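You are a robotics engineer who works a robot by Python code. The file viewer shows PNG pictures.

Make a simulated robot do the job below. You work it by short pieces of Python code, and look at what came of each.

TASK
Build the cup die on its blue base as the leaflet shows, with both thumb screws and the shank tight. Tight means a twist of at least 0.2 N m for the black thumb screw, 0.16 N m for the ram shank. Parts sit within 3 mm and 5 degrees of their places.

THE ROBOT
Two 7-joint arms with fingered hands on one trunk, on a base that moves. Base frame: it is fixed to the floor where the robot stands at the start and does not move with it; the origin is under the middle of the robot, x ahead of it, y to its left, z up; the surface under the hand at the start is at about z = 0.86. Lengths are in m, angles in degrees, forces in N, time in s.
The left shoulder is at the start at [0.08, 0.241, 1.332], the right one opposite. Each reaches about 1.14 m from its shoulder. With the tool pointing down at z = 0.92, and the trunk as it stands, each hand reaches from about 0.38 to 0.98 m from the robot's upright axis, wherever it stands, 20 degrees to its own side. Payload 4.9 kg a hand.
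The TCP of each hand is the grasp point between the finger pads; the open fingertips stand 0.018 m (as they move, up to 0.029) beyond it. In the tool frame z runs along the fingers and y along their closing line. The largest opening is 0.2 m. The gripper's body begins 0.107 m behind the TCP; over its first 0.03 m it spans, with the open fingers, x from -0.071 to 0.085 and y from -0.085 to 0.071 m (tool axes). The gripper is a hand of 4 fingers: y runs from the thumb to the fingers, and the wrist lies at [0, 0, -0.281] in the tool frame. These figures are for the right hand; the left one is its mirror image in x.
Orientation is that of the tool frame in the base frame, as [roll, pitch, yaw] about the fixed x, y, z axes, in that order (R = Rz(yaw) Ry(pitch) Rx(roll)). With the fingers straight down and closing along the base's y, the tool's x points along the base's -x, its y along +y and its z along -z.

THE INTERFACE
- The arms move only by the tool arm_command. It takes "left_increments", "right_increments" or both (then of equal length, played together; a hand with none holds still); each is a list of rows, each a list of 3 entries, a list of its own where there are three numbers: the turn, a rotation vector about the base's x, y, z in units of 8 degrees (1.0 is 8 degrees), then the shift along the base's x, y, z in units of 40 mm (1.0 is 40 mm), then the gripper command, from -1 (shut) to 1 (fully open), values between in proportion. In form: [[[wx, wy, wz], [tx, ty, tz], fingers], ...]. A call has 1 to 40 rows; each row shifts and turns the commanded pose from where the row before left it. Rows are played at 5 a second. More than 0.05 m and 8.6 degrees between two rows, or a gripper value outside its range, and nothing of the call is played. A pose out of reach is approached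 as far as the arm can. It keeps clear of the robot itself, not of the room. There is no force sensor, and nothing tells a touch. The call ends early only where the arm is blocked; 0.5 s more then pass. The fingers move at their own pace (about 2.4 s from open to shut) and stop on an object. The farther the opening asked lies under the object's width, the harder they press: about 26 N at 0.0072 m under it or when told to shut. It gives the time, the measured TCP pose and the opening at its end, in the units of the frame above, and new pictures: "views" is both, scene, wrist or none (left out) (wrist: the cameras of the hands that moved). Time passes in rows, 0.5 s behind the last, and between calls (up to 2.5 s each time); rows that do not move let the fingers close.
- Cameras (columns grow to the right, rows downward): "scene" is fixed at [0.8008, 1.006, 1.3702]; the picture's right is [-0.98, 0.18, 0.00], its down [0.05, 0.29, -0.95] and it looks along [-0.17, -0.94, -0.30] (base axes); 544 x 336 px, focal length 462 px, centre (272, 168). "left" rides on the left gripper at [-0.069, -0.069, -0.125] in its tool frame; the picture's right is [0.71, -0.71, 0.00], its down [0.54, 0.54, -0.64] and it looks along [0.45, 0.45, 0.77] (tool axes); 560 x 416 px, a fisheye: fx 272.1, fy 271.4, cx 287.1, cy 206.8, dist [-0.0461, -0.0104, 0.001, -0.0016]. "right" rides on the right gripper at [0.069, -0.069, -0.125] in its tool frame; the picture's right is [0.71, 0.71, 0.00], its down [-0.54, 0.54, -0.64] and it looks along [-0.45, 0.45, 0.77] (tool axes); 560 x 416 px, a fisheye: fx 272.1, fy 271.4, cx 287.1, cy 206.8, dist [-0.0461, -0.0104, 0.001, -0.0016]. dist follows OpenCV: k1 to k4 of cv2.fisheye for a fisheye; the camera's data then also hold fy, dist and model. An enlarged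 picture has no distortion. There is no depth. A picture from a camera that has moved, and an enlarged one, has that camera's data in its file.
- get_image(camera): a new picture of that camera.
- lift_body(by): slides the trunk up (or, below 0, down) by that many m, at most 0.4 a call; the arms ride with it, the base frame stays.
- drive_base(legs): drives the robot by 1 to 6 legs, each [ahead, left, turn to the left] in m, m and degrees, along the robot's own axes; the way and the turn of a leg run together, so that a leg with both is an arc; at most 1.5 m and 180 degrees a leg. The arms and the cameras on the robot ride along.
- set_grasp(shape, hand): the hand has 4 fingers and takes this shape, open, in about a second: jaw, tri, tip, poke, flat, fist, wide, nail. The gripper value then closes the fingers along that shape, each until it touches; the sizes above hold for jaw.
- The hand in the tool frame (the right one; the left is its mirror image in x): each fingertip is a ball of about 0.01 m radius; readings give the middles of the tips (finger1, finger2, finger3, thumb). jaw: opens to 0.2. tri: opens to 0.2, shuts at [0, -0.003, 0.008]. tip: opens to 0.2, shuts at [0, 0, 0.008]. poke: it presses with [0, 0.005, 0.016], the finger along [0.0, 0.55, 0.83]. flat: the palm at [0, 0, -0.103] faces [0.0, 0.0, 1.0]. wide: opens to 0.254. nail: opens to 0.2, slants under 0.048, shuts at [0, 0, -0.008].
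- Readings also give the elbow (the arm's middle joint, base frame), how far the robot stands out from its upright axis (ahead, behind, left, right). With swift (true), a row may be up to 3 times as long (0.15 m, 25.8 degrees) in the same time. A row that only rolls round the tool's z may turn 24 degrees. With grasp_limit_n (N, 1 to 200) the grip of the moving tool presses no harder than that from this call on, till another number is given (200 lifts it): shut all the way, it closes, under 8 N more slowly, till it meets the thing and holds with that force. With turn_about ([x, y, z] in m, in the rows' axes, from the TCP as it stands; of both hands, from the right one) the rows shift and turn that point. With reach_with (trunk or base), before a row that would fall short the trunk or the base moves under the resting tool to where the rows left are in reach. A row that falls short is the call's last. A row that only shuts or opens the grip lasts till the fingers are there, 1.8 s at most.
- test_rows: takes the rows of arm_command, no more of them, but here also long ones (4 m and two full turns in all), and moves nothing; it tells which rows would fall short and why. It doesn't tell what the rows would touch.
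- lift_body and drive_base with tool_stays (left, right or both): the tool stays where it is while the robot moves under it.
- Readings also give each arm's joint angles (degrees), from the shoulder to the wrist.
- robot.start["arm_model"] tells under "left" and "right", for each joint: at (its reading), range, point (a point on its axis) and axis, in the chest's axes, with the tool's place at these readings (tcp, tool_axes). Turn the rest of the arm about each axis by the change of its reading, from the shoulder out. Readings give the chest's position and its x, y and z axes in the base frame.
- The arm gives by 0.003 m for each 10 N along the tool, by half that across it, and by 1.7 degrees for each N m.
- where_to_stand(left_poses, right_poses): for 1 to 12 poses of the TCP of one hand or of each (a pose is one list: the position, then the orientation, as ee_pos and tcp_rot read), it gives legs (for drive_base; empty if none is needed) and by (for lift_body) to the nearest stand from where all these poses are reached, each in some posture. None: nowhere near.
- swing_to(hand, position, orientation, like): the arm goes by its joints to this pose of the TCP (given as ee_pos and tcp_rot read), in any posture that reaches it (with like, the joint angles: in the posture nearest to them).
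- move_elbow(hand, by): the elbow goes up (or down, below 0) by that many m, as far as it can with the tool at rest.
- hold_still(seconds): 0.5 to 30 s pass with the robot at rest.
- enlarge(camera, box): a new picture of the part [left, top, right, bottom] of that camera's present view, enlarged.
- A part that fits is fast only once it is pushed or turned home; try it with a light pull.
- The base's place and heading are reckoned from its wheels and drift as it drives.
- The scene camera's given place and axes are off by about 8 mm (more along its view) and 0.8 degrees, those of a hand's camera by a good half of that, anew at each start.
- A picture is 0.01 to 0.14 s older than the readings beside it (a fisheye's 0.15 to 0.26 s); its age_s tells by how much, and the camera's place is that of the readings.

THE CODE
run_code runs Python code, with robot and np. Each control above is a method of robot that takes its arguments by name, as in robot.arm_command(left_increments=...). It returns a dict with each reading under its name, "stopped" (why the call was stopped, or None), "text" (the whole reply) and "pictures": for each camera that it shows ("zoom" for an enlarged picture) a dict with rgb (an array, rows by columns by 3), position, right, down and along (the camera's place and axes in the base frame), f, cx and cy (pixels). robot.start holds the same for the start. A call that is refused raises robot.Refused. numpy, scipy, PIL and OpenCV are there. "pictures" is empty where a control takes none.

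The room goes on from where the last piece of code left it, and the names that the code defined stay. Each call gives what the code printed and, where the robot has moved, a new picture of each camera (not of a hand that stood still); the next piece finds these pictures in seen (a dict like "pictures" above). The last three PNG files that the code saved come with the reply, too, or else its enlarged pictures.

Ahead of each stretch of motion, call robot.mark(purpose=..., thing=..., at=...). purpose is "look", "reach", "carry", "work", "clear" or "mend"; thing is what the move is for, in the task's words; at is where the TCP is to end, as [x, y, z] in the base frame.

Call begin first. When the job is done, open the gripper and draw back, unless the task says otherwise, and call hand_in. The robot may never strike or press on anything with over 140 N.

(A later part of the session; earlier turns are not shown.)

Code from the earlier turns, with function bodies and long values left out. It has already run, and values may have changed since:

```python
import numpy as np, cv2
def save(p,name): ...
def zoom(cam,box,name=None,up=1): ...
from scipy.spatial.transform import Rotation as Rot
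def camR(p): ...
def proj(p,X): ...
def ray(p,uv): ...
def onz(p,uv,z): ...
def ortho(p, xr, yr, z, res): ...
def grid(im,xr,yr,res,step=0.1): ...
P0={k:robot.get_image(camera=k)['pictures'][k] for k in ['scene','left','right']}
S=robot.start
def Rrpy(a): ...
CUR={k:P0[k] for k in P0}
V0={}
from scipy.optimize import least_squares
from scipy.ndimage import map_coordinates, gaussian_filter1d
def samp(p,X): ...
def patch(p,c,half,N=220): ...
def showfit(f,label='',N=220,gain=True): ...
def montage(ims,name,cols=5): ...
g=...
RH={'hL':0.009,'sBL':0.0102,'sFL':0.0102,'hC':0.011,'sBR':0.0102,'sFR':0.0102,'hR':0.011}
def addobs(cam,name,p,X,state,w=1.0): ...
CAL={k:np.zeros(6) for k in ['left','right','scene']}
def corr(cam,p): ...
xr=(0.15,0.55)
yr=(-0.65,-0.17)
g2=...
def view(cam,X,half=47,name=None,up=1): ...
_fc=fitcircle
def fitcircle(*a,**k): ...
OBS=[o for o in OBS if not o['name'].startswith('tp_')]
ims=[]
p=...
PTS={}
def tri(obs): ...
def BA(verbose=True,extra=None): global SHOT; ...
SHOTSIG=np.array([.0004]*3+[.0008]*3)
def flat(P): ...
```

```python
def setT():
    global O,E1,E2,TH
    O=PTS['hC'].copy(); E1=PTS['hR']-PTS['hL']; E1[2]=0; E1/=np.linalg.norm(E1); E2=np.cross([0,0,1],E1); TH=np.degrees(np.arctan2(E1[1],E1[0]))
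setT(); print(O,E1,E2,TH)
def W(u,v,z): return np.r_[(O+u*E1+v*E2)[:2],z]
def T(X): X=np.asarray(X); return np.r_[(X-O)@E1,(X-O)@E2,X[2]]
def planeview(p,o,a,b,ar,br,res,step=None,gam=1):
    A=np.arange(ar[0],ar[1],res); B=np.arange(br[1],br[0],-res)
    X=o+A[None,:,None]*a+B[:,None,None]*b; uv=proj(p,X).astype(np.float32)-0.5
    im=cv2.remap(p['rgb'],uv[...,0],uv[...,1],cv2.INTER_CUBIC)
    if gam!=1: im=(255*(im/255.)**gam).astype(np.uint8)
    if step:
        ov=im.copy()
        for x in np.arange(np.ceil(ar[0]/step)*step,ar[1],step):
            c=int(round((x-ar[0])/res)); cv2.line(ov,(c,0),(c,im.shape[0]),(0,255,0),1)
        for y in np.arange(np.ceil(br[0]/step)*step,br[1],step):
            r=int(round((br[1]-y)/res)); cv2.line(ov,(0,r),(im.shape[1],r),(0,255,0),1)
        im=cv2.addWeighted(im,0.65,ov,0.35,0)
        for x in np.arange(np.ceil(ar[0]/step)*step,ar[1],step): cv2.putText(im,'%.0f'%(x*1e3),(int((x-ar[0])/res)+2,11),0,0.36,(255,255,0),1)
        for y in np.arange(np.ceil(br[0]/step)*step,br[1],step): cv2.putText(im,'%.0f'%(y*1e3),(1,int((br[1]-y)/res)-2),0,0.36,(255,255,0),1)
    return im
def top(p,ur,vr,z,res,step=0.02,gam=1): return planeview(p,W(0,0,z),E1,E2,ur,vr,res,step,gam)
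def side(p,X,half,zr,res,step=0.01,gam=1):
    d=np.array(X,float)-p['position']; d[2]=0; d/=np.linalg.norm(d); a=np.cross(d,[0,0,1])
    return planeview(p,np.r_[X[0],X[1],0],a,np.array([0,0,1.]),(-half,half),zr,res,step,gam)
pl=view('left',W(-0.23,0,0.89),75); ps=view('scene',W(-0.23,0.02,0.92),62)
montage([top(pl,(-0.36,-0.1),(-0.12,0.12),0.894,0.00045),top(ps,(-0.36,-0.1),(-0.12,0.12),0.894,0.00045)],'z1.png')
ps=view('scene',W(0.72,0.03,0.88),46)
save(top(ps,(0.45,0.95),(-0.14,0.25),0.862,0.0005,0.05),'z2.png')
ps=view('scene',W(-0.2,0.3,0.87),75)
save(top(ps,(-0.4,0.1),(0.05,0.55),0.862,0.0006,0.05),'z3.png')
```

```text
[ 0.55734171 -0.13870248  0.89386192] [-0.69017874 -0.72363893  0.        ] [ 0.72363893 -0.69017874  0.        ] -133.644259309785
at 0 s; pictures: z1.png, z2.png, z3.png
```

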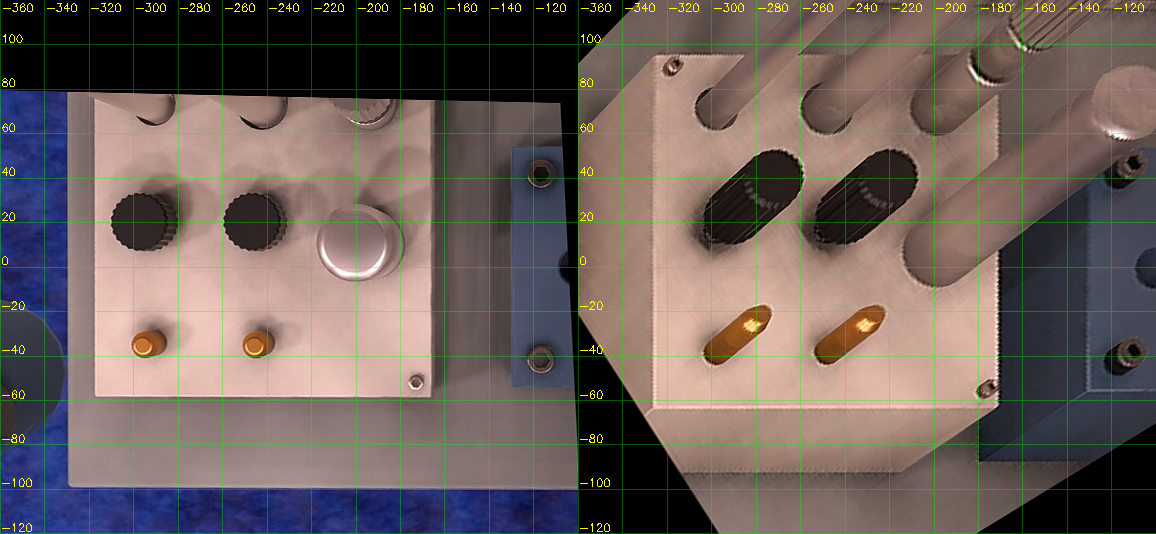

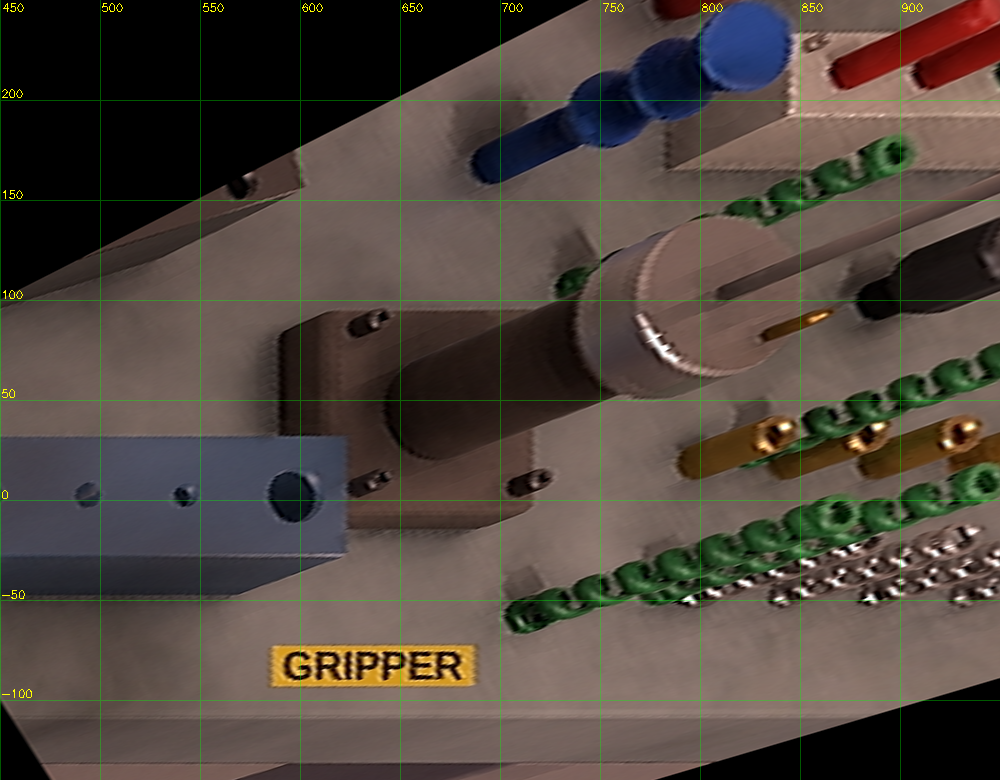

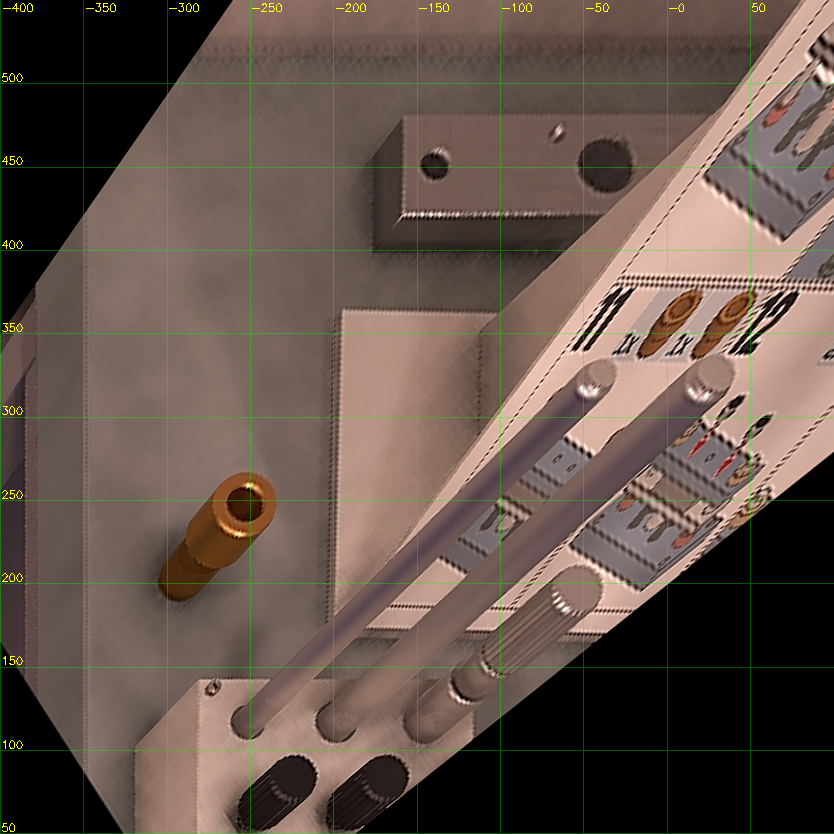

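```python
def tri2(*a):
    A=np.zeros((3,3)); b=np.zeros(3); L=[]
    for p,uv in a:
        d=ray(p,uv); M=np.eye(3)-np.outer(d,d); A+=M; b+=M@p['position']; L.append((M,p['position']))
    X=np.linalg.solve(A,b); return X,[round(float(np.linalg.norm(M@(X-P)))*1e3,2) for M,P in L]
cs,cr,cl=[corr(k,P0[k]) for k in ['scene','right','left']]
X,e=tri2((cs,(139,122.5)),(cr,(227,372))); print('leaflet top left',T(X).round(3),e)
X,e=tri2((cs,(273.5,183.5)),(cr,(295,129))); print('leaflet bottom right',T(X).round(3),e)
d=ray(cr,(136,246)); ztop=tri2((cs,(139,122.5)),(cr,(227,372)))[0][2]; print('top right',T(onz(cr,(136,246),ztop)).round(3))
print('leaflet2 bottom left',T(onz(cr,(206,96),0.865)).round(3))
# tray heights
ims=[]
for nm,u,v in [('thin',-.295,.074),('thick',-.245,.074),('shank',-.195,.074),('punch',-.195,.008),('scr',-.293,.021),('dowel',-.293,-.034)]:
    X=W(u,v,0.945 if nm[0]=='t' else 0.92); p=view('scene',X,60 if nm[0]=='t' else 45)
    im=side(p,X,0.024,(0.875,1.025),0.00022); cv2.putText(im,nm,(60,30),0,0.6,(0,255,255),1); ims.append(im)
montage(ims,'z1.png',6)
pl=view('left',W(0,-0.08,0.862),40); ps=view('scene',W(0,-0.08,0.862),45); pr=view('right',W(0,-0.08,0.862),40)
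montage([top(p,(-0.07,0.07),(-0.115,-0.06),0.862,0.00015,0.01) for p in (pl,ps,pr)],'z2.png',1)
```

```text
leaflet top left [-0.196  0.303  1.127] [3.89, 3.89]
leaflet bottom right [0.211 0.153 0.872] [0.42, 0.42]
top right [0.217 0.304 1.127]
leaflet2 bottom left [0.275 0.291 0.865]
at 0 s; pictures: z1.png, z2.png
```

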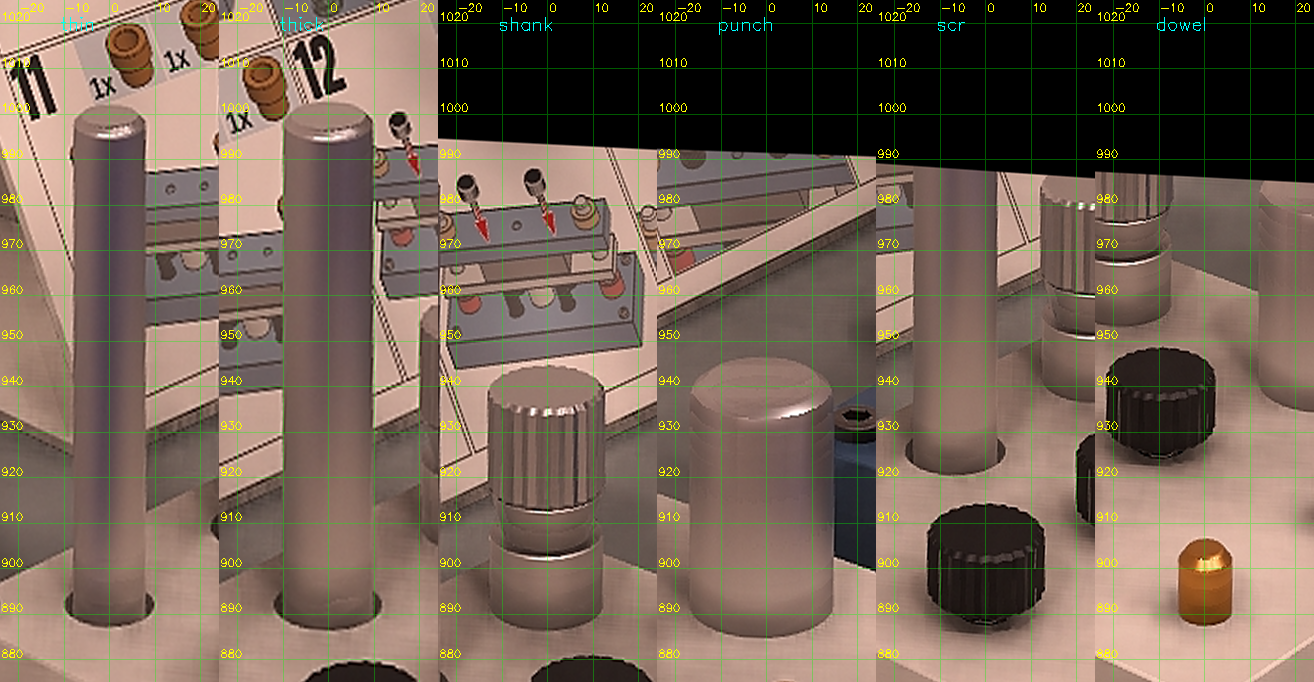

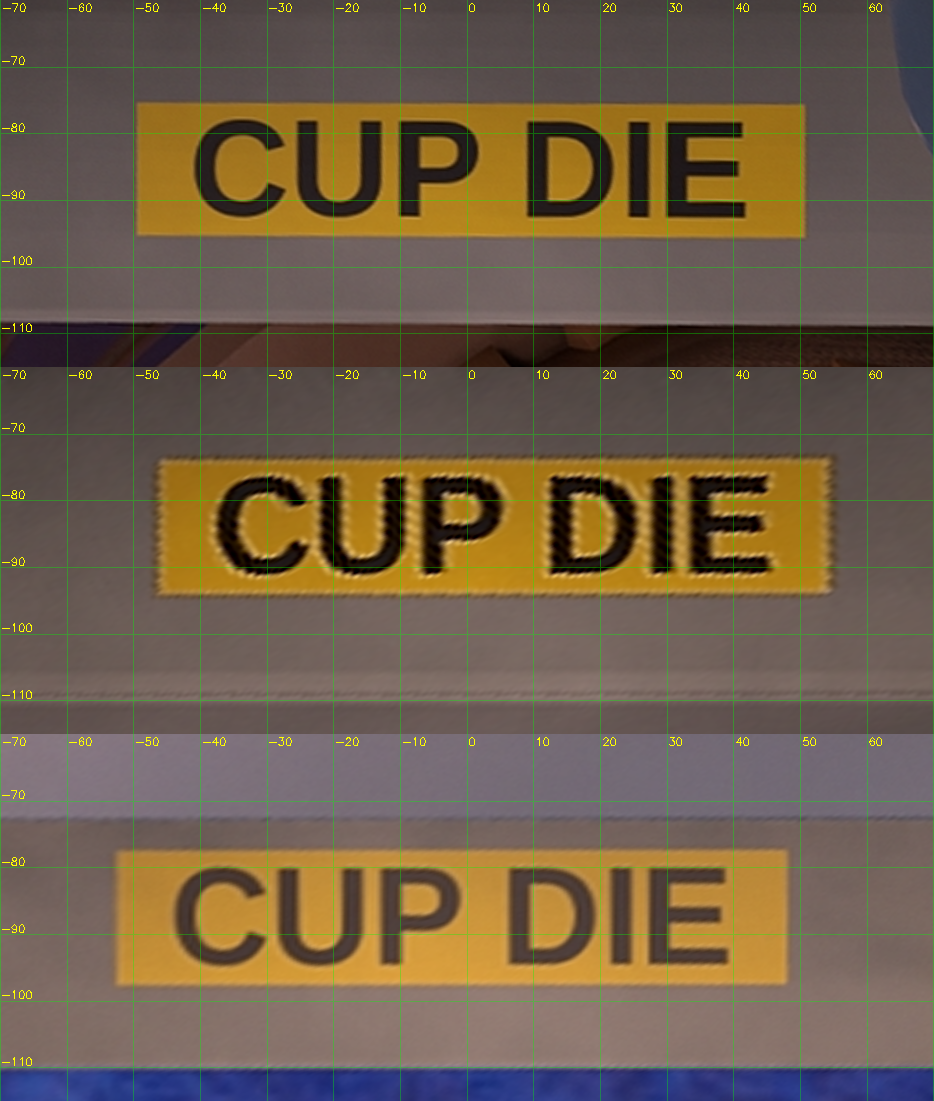

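```python
ZT=0.864; Z0=0.894
p=view('scene',[0.586,0.036,1.25],135)
save(planeview(p,np.array(S['left_ee_pos']),np.array([-1.,0,0]),np.array([0,0,1.]),(-0.17,0.17),(-0.04,0.2),0.0003,0.02),'z1.png')
def down(yaw): return [180,0,yaw]
poses={'spr1':W(0.712,-0.058,0.92),'spr3':W(0.825,0.025,0.92),'spr4':W(0.735,0.108,0.92),'strip':W(-0.055,0.43,0.88),'stripup':W(-0.055,0.43,1.17),'bush1':W(-0.293,0.203,0.89),'base':W(0,0,0.92),'pil':W(-0.295,0.074,1.05)}
for k,v in poses.items():
    r=robot.where_to_stand(right_poses=[[list(v),down(180)]]) if False else None
    try: r=robot.where_to_stand(right_poses=[list(map(float,v))+down(180)])
    except robot.Refused as e: print(e); break
    print(k,v.round(3),r['text'])
print(robot.where_to_stand(right_poses=[list(map(float,v))+down(180) for v in poses.values()])['text'])
```

```text
spr1 [ 0.024 -0.614  0.92 ] legs: []
by: 0.0
spr3 [ 0.006 -0.753  0.92 ] legs: []
by: 0.0
spr4 [ 0.128 -0.745  0.92 ] legs: []
by: 0.0
strip [ 0.906 -0.396  0.88 ] legs: [[0.15, -0.075, 0.0]]
by: -0.1
stripup [ 0.906 -0.396  1.17 ] legs: [[0.15, -0.075, 0.0]]
by: 0.0
bush1 [ 0.906 -0.067  0.89 ] legs: [[0.15, 0.075, 0.0]]
by: -0.1
base [ 0.557 -0.139  0.92 ] legs: []
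by: 0.0
pil [0.814 0.024 1.05 ] legs: [[0.075, 0.075, 0.0]]
by: 0.0
legs: [[0.075, -0.075, 0.0], [0.0, 0.0, 30.0]]
by: 0.0
at 0 s; pictures: scene, z1.png
```

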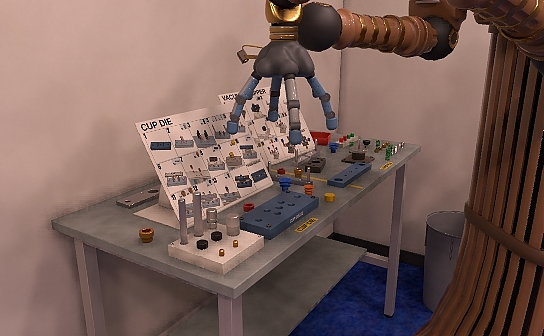

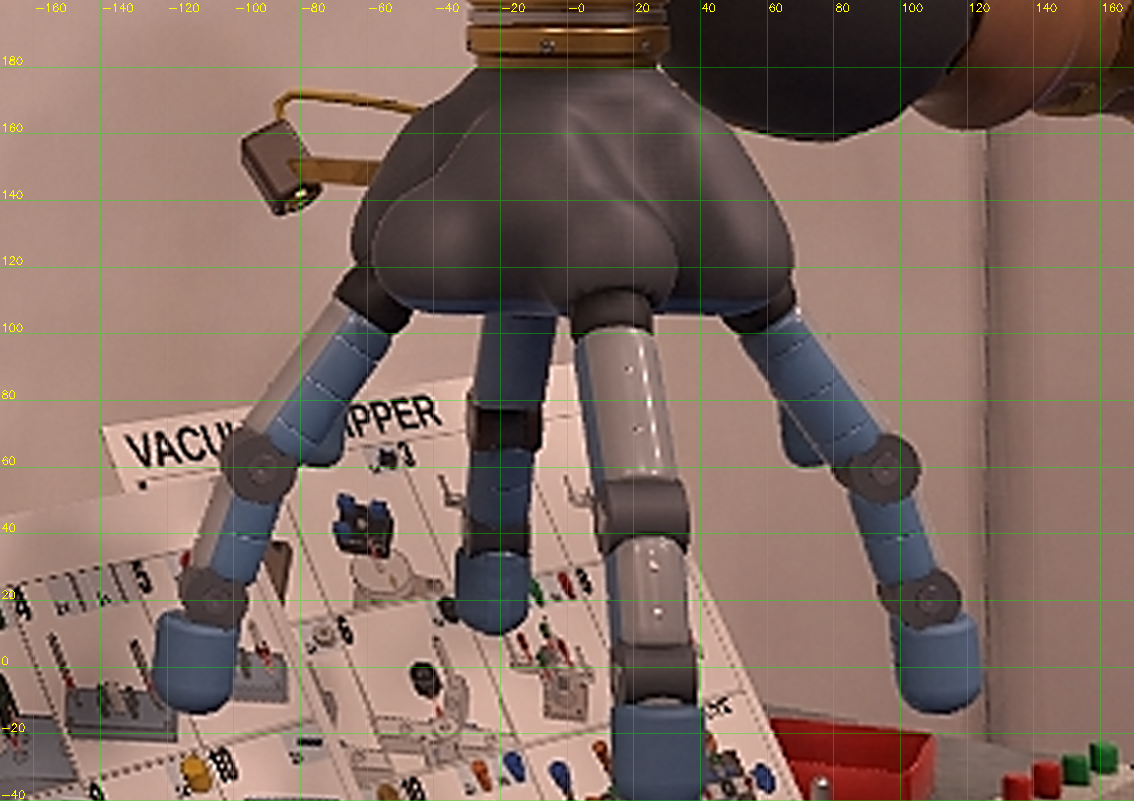

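```python
from scipy.spatial.transform import Slerp
ST=dict(S); LOG=[]
RD=np.diag([-1.,1,-1])
def Ryaw(psi): return Rot.from_euler('z',psi,degrees=True).as_matrix()@RD
def pos(h): return np.array(ST[h+'_ee_pos'])
def rot(h): return Rrpy(ST[h+'_tcp_rot'])
def yaw(h):
    M=rot(h)@RD.T; return np.degrees(np.arctan2(M[1,0],M[0,0]))
GR={'left':0.2,'right':0.2}
CMD={h:[pos(h),rot(h)] for h in ['left','right']}
def upd(r):
    ST.update({k:v for k,v in r.items() if k not in('pictures','text')})
    for k,v in r['pictures'].items(): CUR[k]=v
    LOG.append({k:v for k,v in r.items() if k not in('pictures','text')})
    if r.get('stopped'): print('STOPPED',r['stopped'])
    return r
def rep(h,tips=False):
    print('t',ST['time'],h,pos(h),'T',(T(pos(h))*1e3).round(1),'rpy',ST[h+'_tcp_rot'],'psi %.1f'%yaw(h),'open',ST[h+'_opening'],'cmd-meas',((CMD[h][0]-pos(h))*1e3).round(1),np.degrees(Rot.from_matrix(CMD[h][1]@rot(h).T).as_rotvec()).round(2))
    print('   q',ST[h+'_joint angles'],'elbow',ST[h+'_elbow'],'chest z',ST['chest position'][2])
    if tips: print('   tips',(np.array(ST[h+'_fingertips'])*1e3).round(1).tolist())
def plan(h,wps,v=0.04,w=7.5,sig=0.55,start=None):
    p0,R0=start or CMD[h]; Ps=[np.array(p0,float)]; Rs=[R0]; Gs=[GR[h]]; ts=[0.]
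    for wp in wps:
        p=np.array(wp['p'],float) if 'p' in wp else Ps[-1]+np.array(wp.get('d',[0,0,0]),float)
        if 'turn' in wp: k=int(abs(wp['turn'])//90)+1; RR=[Rot.from_euler('z',wp['turn']*(i+1)/k,degrees=True).as_matrix()@Rs[-1] for i in range(k)]
        else: RR=[wp['R'] if 'R' in wp else Ryaw(wp['psi']) if 'psi' in wp else Rs[-1]]
        gq=wp.get('g',Gs[-1]); pa,ga=Ps[-1],Gs[-1]
        for i,R in enumerate(RR):
            pi=pa+(p-pa)*(i+1)/len(RR); gi=ga+(gq-ga)*(i+1)/len(RR)
            ang=np.degrees(Rot.from_matrix(R@Rs[-1].T).magnitude())
            ts.append(ts[-1]+max(np.linalg.norm(pi-Ps[-1])/wp.get('v',v),ang/wp.get('w',w),abs(gi-Gs[-1])/0.0165,wp.get('n',0)/len(RR),1e-3)); Ps.append(pi); Rs.append(R); Gs.append(gi)
    ts=np.array(ts); pad=1.2*sig; n=int(np.ceil(ts[-1]+2*pad-1e-6)); n=max(n,1); tt=np.linspace(-pad,ts[-1]+pad,n+1)[1:]
    off=np.linspace(-2.2*sig,2.2*sig,23); wt=np.exp(-0.5*(off/max(sig,1e-6))**2); wt/=wt.sum()
    sl=Slerp(ts,Rot.from_matrix(np.array(Rs))); PP=np.array(Ps); out=[]
    for t in tt:
        q=np.clip(t+off,0,ts[-1])
        out.append((np.array([np.interp(q,ts,PP[:,i])@wt for i in range(3)]),sl(q).mean(wt).as_matrix(),float(np.interp(min(max(t+pad,0),ts[-1]),ts,Gs))))
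    out[-1]=(Ps[-1],Rs[-1],Gs[-1]); rows=[]; p,R=Ps[0],Rs[0]
    for q,Q,gq in out:
        rows.append([(np.degrees(Rot.from_matrix(Q@R.T).as_rotvec())/8).tolist(),((q-p)/0.04).tolist(),float(np.clip(gq/0.1-1,-1,1))]); p,R=q,Q
    return rows,out
def play(h,rows,out,**kw):
    for i in range(0,len(rows),40):
        last=i+40>=len(rows)
        r=upd(robot.arm_command(**{h+'_increments':rows[i:i+40]},views='both' if last else 'none',**kw))
        o=out[min(i+40,len(rows))-1]; CMD[h]=[o[0],o[1]]; GR[h]=o[2]
        if r.get('stopped'): CMD[h]=[pos(h),rot(h)]; print(r['text']); break
    return r
def move(h,wps,v=0.04,w=7.5,sig=0.55,test=True,**kw):
    rows,out=plan(h,wps,v,w,sig)
    if test and len(rows)<=40:
        t=robot.test_rows(**{h+'_increments':rows})['text']
        if 'short' in t and not t.startswith('no'): print('TEST:',t)
        global LASTTEST; LASTTEST=t
    return play(h,rows,out,**kw)
def mark(purpose,thing,at): robot.mark(purpose=purpose,thing=thing,at=[round(float(a),4) for a in at])
rows,out=plan('left',[dict(p=W(-0.195,0.010,1.055),psi=28,g=0.062)])
print(len(rows),robot.test_rows(left_increments=rows))
mark('reach','punch',W(-0.195,0.010,0.932))
r=play('left',rows,out); print(r['text']); rep('left',True)
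```

```text
10 {'stopped': None, 'text': 'every row is in reach\nleft fingertips at the last pose, as now bent (base frame): [[0.796, 0.048, 1.047], [0.647, 0.093, 1.047], [0.602, -0.056, 1.047], [0.751, -0.101, 1.047]]', 'every row is in reach': '', 'left fingertips at the last pose, as now bent (base frame)': [[0.796, 0.048, 1.047], [0.647, 0.093, 1.047], [0.602, -0.056, 1.047], [0.751, -0.101, 1.047]], 'pictures': {}}
time: 3.2
left_ee_pos: [0.6985, -0.0034, 1.055]
left_tcp_rot: [-180.0, 0.1, -152.3]
left_opening: 0.0601
left_shape: jaw
left_fingertips: [[-0.04, -0.0007, 0.0081], [-0.0006, 0.0406, 0.0078], [0.0403, -0.0004, 0.0078], [-0.0002, -0.0412, 0.0084]]
left_joint angles: [21.3, 99.6, -99.1, 91.9, -81.1, 80.5, 7.0]
left_elbow: [0.5076, 0.3633, 1.3979]
right_ee_pos: [0.4794, -0.4563, 1.153]
right_tcp_rot: [180.0, -0.2, 180.0]
right_opening: 0.1999
right_shape: jaw
right_fingertips: [[0.1089, 0.0003, 0.0079], [0.0001, 0.1091, 0.0079], [-0.1084, -0.0003, 0.0084], [-0.0003, -0.1104, 0.0077]]
right_joint angles: [-30.7, 93.1, 76.6, 126.8, 79.5, 98.8, -7.3]
right_elbow: [0.4832, -0.0479, 1.3663]
left joints allow a turn about the tool's z of: [170.0, -180.0]
trunk travel left (down, up): [-0.35, 0.49]
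robot x, y, heading: [0.0033, -0.0008, 0.2]
stands out: [0.821, 0.3, 0.443, 0.577]
chest position: [0.007, 0.0004, 1.3322]
chest axes: [[1.0, 0.0, -0.0052], [0.0, 1.0, 0.0001], [0.0052, -0.0001, 1.0]]
t 3.2 left [ 0.6985 -0.0034  1.055 ] T [-195.3    8.8 1055. ] rpy [-180.0, 0.1, -152.3] psi 27.7 open 0.0601 cmd-meas [ 0.7 -1.1  0. ] [-0.05  0.09  0.3 ]
   q [21.3, 99.6, -99.1, 91.9, -81.1, 80.5, 7.0] elbow [0.5076, 0.3633, 1.3979] chest z 1.3322
   tips [[-40.0, -0.7, 8.1], [-0.6, 40.6, 7.8], [40.3, -0.4, 7.8], [-0.2, -41.2, 8.4]]
at 3 s; pictures: scene, left
```

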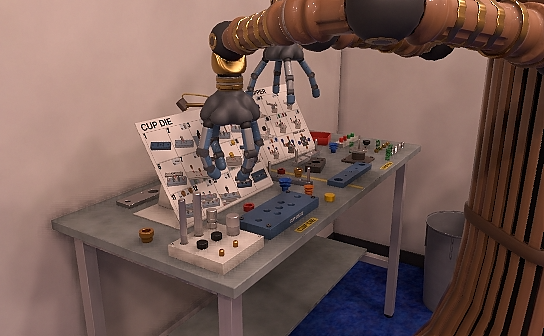

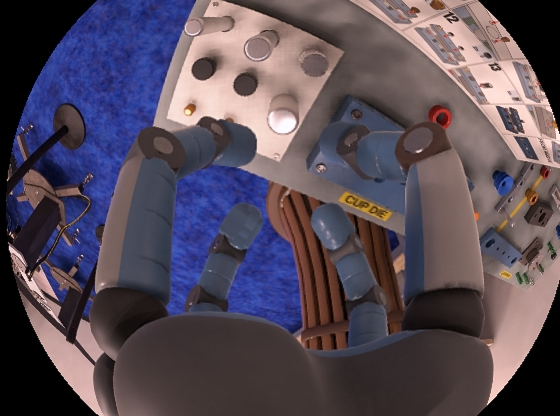

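```python
def camoff(h):
    p=CUR[h]; R=rot(h); print('cam in tool',(R.T@(p['position']-pos(h))*1e3).round(2),(R.T@camR(p)).T.round(4).tolist())
camoff('left')
p=view('scene',pos('left')+[0,0,0.05],90)
save(side(p,pos('left'),0.13,(1.02,1.2),0.00028,0.01),'z1.png')
pl=view('left',W(-0.24,0.03,0.90),95); pl2=view('left',W(-0.02,0.0,0.894),95)
montage([top(pl,(-0.34,-0.14),(-0.08,0.12),0.892,0.00036),top(pl2,(-0.15,0.15),(-0.12,0.08),0.894,0.00036)],'z2.png')
```

```text
cam in tool [ -69.32  -70.39 -126.38] [[0.7054, -0.7087, 0.0007], [0.5442, 0.541, -0.6413], [0.454, 0.4527, 0.7674]]
at 3 s; pictures: z1.png, z2.png
```

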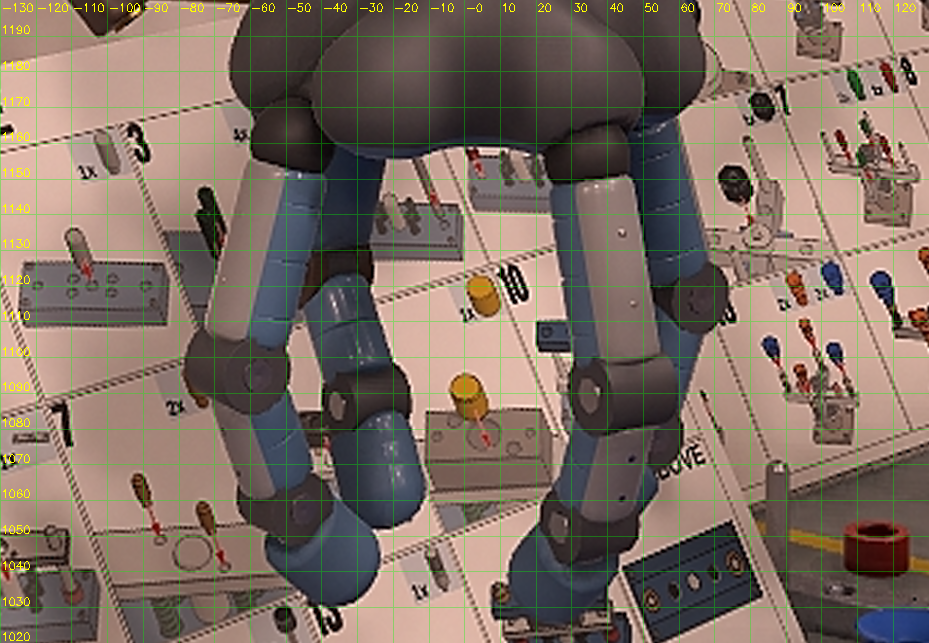

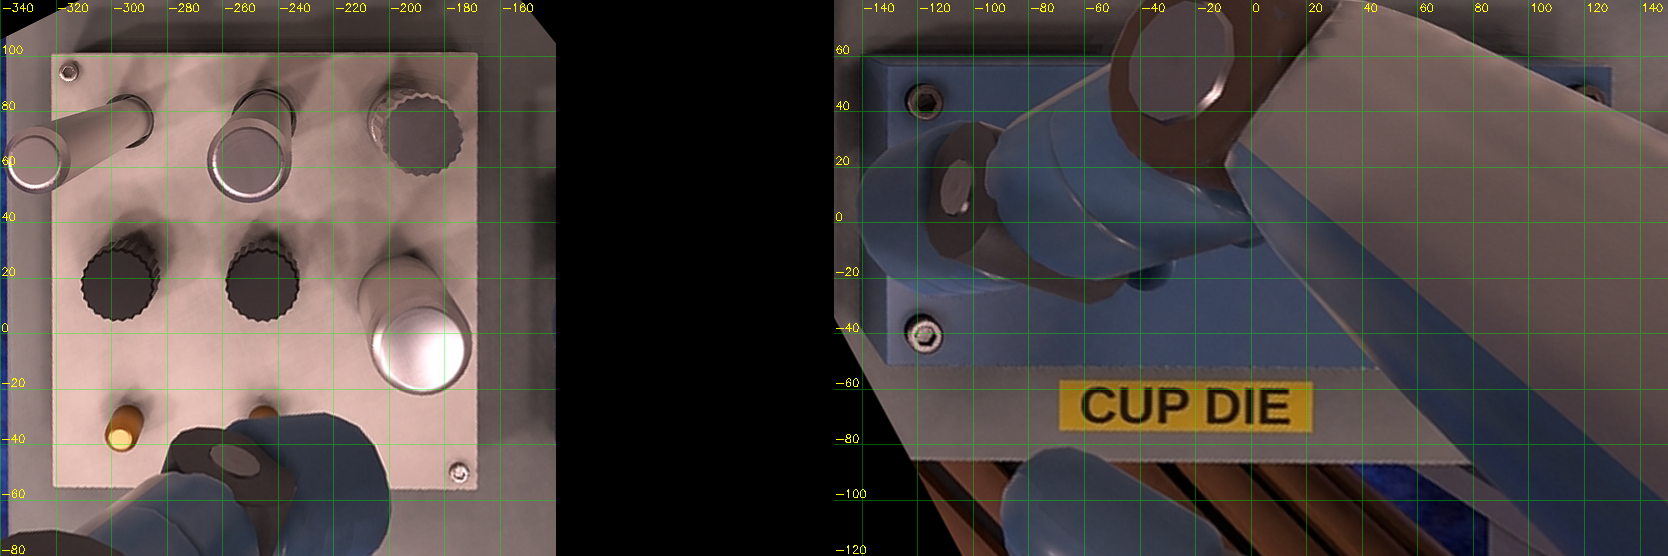

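```python
def tipsW(h): return pos(h)+np.array(ST[h+'_fingertips'])@rot(h).T
def drawball(im,p,c,r,col=(0,255,0),up=1):
    d=c-p['position']; L=np.linalg.norm(d); d/=L; a=np.cross(d,[0.3,0.2,1]); a/=np.linalg.norm(a); b=np.cross(d,a)
    t=np.linspace(0,2*np.pi,60); rr=r*np.sqrt(1-(r/L)**2)
    q=proj(p,c-d*r*r/L+rr*(np.cos(t)[:,None]*a+np.sin(t)[:,None]*b))*up-0.5
    for x in q: cv2.circle(im,(int(round(x[0])),int(round(x[1]))),1 if up>1 else 0,col,-1)
p=view('left',pos('left')+[0,0,-0.008],100); im=cv2.resize(p['rgb'],None,fx=2,fy=2,interpolation=cv2.INTER_CUBIC)
for c in tipsW('left'): drawball(im,p,c,0.011,up=2)
save(im,'z1.png')
p=view('scene',pos('left')+[0,0,0.0],46); im=cv2.resize(p['rgb'],None,fx=2,fy=2,interpolation=cv2.INTER_CUBIC)
for c in tipsW('left'): drawball(im,p,c,0.011,up=2)
save(im,'z2.png')
```

```text
at 3 s; pictures: z1.png, z2.png
```

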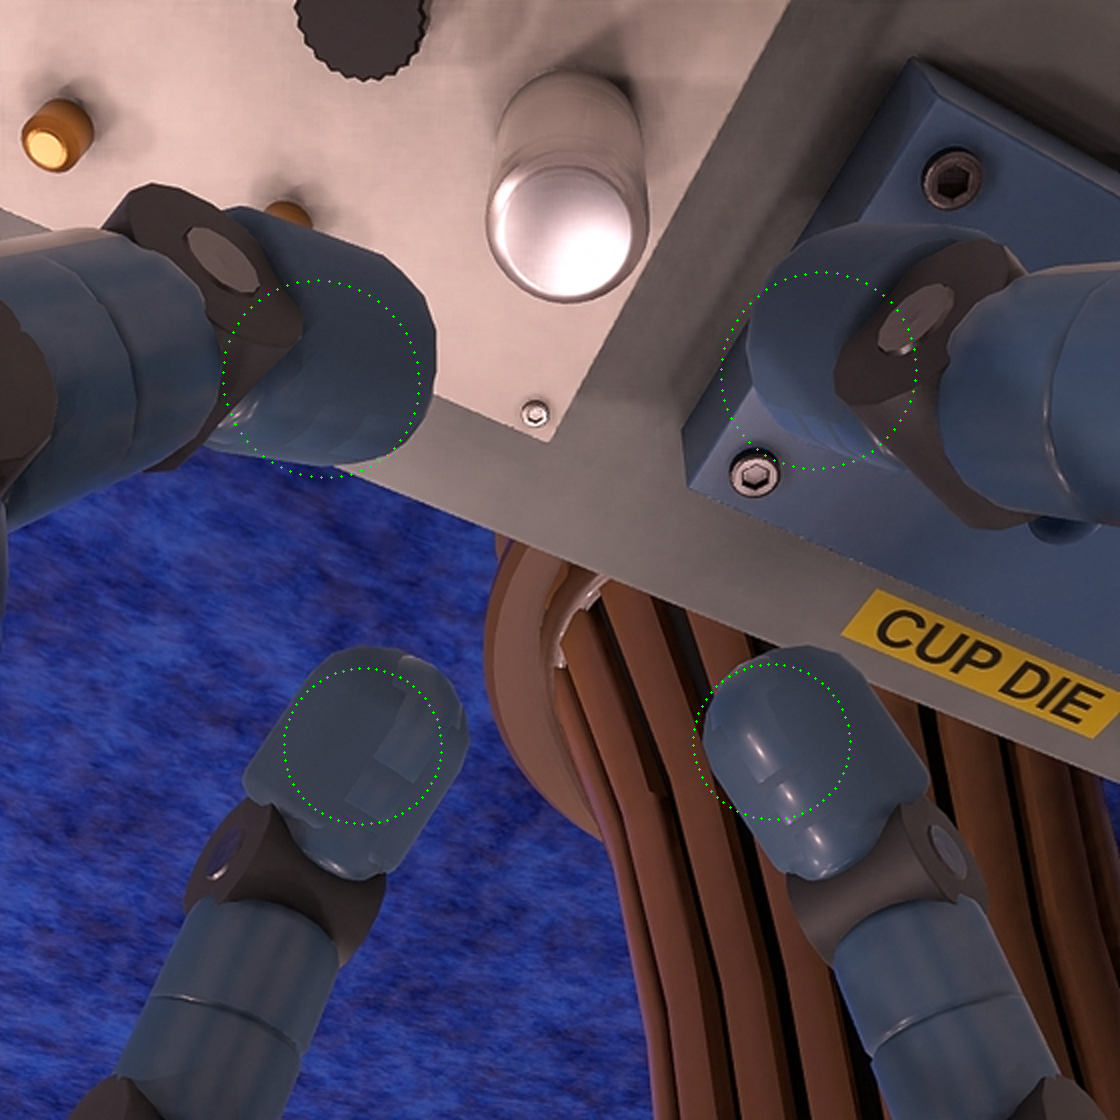

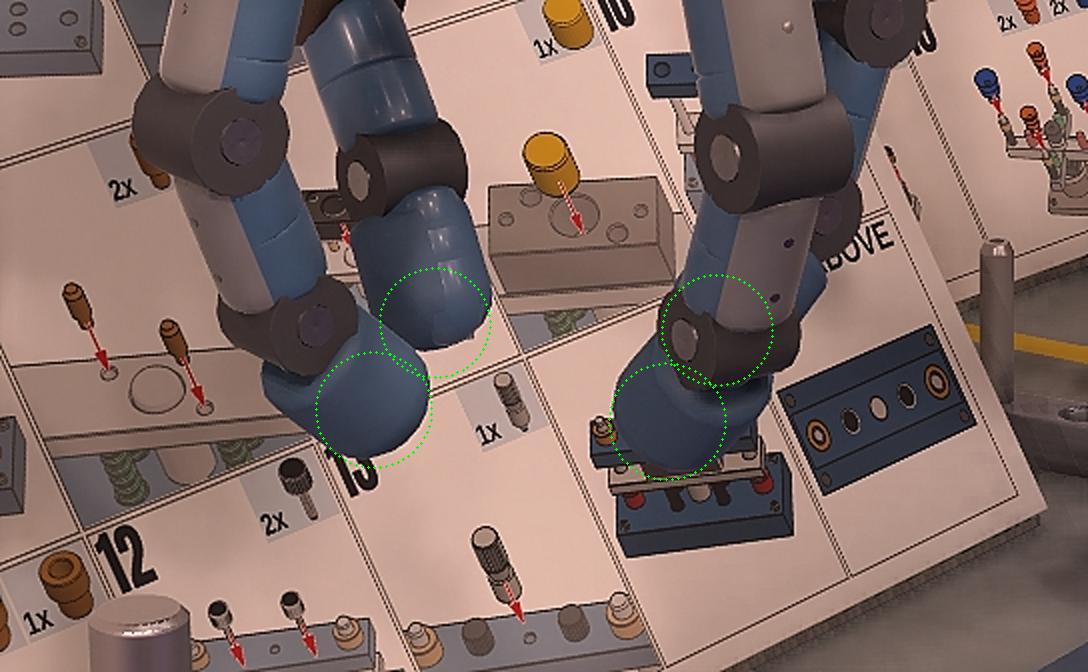

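```python
for i in range(2):
    r=robot.get_image(camera='right'); CUR['right']=r['pictures']['right']; print(r['text'][:300]); print(CUR['right']['position'],P0['right']['position']); camoff('right')
pr=view('right',W(0,-0.08,0.862),40)
# shift of the label in the resting right camera since the start
a=cv2.cvtColor(P0['right']['rgb'],cv2.COLOR_RGB2GRAY).astype(np.float32); b=cv2.cvtColor(CUR['right']['rgb'],cv2.COLOR_RGB2GRAY).astype(np.float32)
for box in [(240,30,400,125),(330,165,420,260)]:
    x0,y0,x1,y1=box; M=np.eye(2,3,dtype=np.float32)
    print(cv2.findTransformECC(a[y0:y1,x0:x1],b[y0:y1,x0:x1],M,cv2.MOTION_TRANSLATION)[1][:,2])
save(np.zeros((8,8,3),np.uint8),'z1.png')
```

```text
taken
[ 0.4097 -0.5273  1.279 ] [ 0.4093 -0.5269  1.2791]
cam in tool [  70.14  -71.   -125.76] [[0.7075, 0.7067, 0.0003], [-0.5409, 0.5417, -0.6435], [-0.455, 0.4551, 0.7655]]
taken
[ 0.4097 -0.5273  1.279 ] [ 0.4093 -0.5269  1.2791]
cam in tool [  70.14  -71.   -125.76] [[0.7075, 0.7067, 0.0003], [-0.5409, 0.5417, -0.6435], [-0.455, 0.4551, 0.7655]]
[0.29653722 0.21960033]
[0.08484584 0.13925694]
at 3 s; pictures: z1.png
```

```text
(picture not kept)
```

```python
def nominal(h):
    s=-1 if h=='left' else 1; a=np.radians(39.95); q=np.sqrt(.5)
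    al=np.array([-s*np.sin(a)*q,np.sin(a)*q,np.cos(a)]); rt=np.array([q,s*q,0]); dn=np.cross(al,rt)
    return np.array([s*0.0693,-0.0693,-0.125]),np.stack([rt,dn,al],1)
def basepose(cam,raw,st):
    if cam=='scene': return raw['position'],camR(raw)
    t,Rn=nominal(cam); R=Rrpy(st[cam+'_tcp_rot']); Rc=Rot.from_matrix(np.array([R@Rn,camR(raw)])).mean().as_matrix()
    return np.array(st[cam+'_ee_pos'])+R@t,Rc
SHOT={}; GIVEN={}
def corr(cam,p,st=None,shot=False):
    raw=p.get('raw',p); st=st or p.get('st') or dict(ST); q=dict(raw); P,R=basepose(cam,raw,st); c=CAL[cam].copy()
    if shot: c=c+SHOT.get((cam,st['time']),0)
    q['position']=P+R@c[:3]; q['right'],q['down'],q['along']=(R@Rot.from_rotvec(c[3:]).as_matrix()).T
    q.update(raw=raw,cam=cam,st=st,P0=P,R0=R); return q
def addobs(name,p,X=None,w=1.0,uv=None):
    d=(np.array(X)-p['position']) if uv is None else ray(p,uv)
    d=d@camR(p); d/=np.linalg.norm(d); t=p['st']['time']
    global OBS
    OBS=[o for o in OBS if not(o['cam']==p['cam'] and o['name']==name and o['t']==t)]
    OBS.append(dict(cam=p['cam'],name=name,d=d,pos=p['P0'].copy(),R=p['R0'].copy(),t=t,w=w))
    if p['cam']!='scene': GIVEN[(p['cam'],t)]=(p['raw']['position'],p['P0'],p['R0'])
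for o in OBS:
    if o['cam']!='scene': o['pos'],o['R']=basepose(o['cam'],P0[o['cam']],S)
BA(extra=flat); setT()
def fitline(p,A,B,w=0.002,n=40,sign=0):
    A=np.array(A);B=np.array(B); t=(B-A)/np.linalg.norm(B-A); los=(A+B)/2-p['position']; dist=np.linalg.norm(los)
    nrm=np.cross(t,[0,0,1.]) if abs(t[2])<0.5 else np.cross(los,t); nrm/=np.linalg.norm(nrm)
    pix=dist/p['f']; st=pix/3; rr=np.arange(-w,w,st); s=np.linspace(0,1,n); C=A+s[:,None]*(B-A)
    I,ok=samp(p,C[:,None]+rr[None,:,None]*nrm); I=gaussian_filter1d(np.sqrt(I+8),0.7,axis=0,mode='nearest')
    G=gaussian_filter1d(I,2.7,axis=1,order=1,mode='nearest'); gg=np.linalg.norm(G,axis=-1)*ok
    if sign: gg=gg*(np.sign(G.sum(-1))==sign)
    P=[]
    for i in range(n):
        gi=gg[i]; k=np.where((gi[1:-1]>gi[:-2])&(gi[1:-1]>=gi[2:])&(gi[1:-1]>0.35*gi.max()))[0]+1
        for j in k[np.argsort(-gi[k])][:3]: P.append([s[i],rr[j]+st*0.5*(gi[j-1]-gi[j+1])/(gi[j-1]-2*gi[j]+gi[j+1]-1e-12),gi[j]])
    if len(P)<6: return None
    P=np.array(P); ws=np.minimum(P[:,2]/np.median(P[:,2]),2)**0.7; rng=np.random.default_rng(0); best=(-1,0); tol=max(0.6*pix,6e-5)
    for _ in range(300):
        a,b=P[rng.choice(len(P),2,replace=False)]
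        if abs(a[0]-b[0])<0.15: continue
        k=(b[1]-a[1])/(b[0]-a[0]); e=P[:,1]-a[1]-k*(P[:,0]-a[0]); sc=(ws*np.exp(-.5*(e/tol)**2)).sum()
        if sc>best[0]: best=(sc,abs(e)<2*tol)
    m=best[1]; k,c=np.polyfit(P[m,0],P[m,1],1,w=ws[m])
    return dict(A=A+c*nrm,B=B+(c+k)*nrm,frac=len(set(P[m,0]))/n,off=(c,c+k),rms=np.std(P[m,1]-c-k*P[m,0]),g=np.median(P[m,2]))
def isect(l1,l2):
    d1=(l1['B']-l1['A'])[:2]; d2=(l2['B']-l2['A'])[:2]; s=np.linalg.solve(np.stack([d1,-d2],1),(l2['A']-l1['A'])[:2]); return l1['A']+s[0]*(l1['B']-l1['A'])
def fitrect(p,C,w=0.003,m=0.08):
    L=[fitline(p,C[i]+m*(C[(i+1)%4]-C[i]),C[(i+1)%4]-m*(C[(i+1)%4]-C[i]),w) for i in range(4)]
    return [isect(L[i-1],L[i]) if L[i-1] and L[i] and min(L[i-1]['frac'],L[i]['frac'])>0.6 else None for i in range(4)],[l and round(l['frac'],2) for l in L]
LAB=[W(-.05,-.0755,ZT),W(.05,-.0755,ZT),W(.05,-.0955,ZT),W(-.05,-.0955,ZT)]
def obslabel(p,w=0.004):
    C=[PTS.get('lab%d'%i,LAB[i]) for i in range(4)]; Q,fr=fitrect(p,C,w)
    for i,q in enumerate(Q):
        if q is not None: addobs('lab%d'%i,p,q)
    return fr,[None if q is None else ((T(q)-T(c))[:2]*1e3).round(1).tolist() for q,c in zip(Q,C)]
print(obslabel(corr('left',V0['left'],S))); print(obslabel(corr('right',V0['right'],S))); print(obslabel(corr('scene',V0['scene'],S)))
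print(obslabel(view('left',W(0,-0.085,ZT),40)))
BA(extra=flat); setT()
p=view('left',pos('left')+[0,0,0.02],150,'z1.png',2); PW=p
p=view('scene',pos('left')+[0,0,0.025],46,'z2.png',2); PS=p
```

```text
left [-1.64  0.19 -4.21] [0.135 0.572 0.637] +- [3.34 3.26 4.07] [0.39 0.3  0.29]
right [ 0.54 -2.73  5.16] [ 0.61  -0.094 -0.25 ] +- [3.54 3.69 4.71] [0.12 0.25 0.27]
scene [ 2.89 -6.31 -0.11] [-0.16   0.533  0.187] +- [5.55 5.24 9.68] [0.2  0.23 0.3 ]
rms mm 0.205 [('scene', 'pad', 0.0, 0.63), ('scene', 'tp_small', 0.0, 0.52), ('scene', 'tp_c', 0.0, 0.5), ('scene', 'db_c', 0.0, 0.39), ('scene', 'tp_s1', 0.0, 0.35)]
([0.85, 1.0, 1.0, 1.0], [[0.4, -2.6], [0.3, -2.7], [0.3, 0.1], [0.4, 0.5]])
([1.0, 1.0, 1.0, 1.0], [[-1.4, -1.2], [-1.2, -1.1], [-1.3, -1.2], [-1.5, -1.3]])
([0.8, 1.0, 1.0, 1.0], [[2.1, -2.1], [2.2, -1.8], [2.1, 0.9], [2.1, 0.7]])
([1.0, 0.4, 1.0, 0.57], [None, None, None, None])
left [-0.93  1.13 -5.53] [0.061 0.357 0.364] +- [3.28 3.15 3.74] [0.27 0.28 0.24]
right [ 0.51 -2.32  6.48] [ 0.578 -0.066 -0.274] +- [3.45 3.62 4.74] [0.11 0.23 0.23]
scene [ 1.64 -3.48  3.13] [-0.083  0.566  0.188] +- [5.26 4.69 9.6 ] [0.15 0.22 0.22]
rms mm 0.427 [('right', 'lab0', 0.0, 1.89), ('right', 'lab1', 0.0, 1.72), ('scene', 'pad', 0.0, 0.95), ('scene', 'db_c', 0.0, 0.57), ('scene', 'tp_c', 0.0, 0.57)]
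at 3 s; pictures: z1.png, z2.png
```

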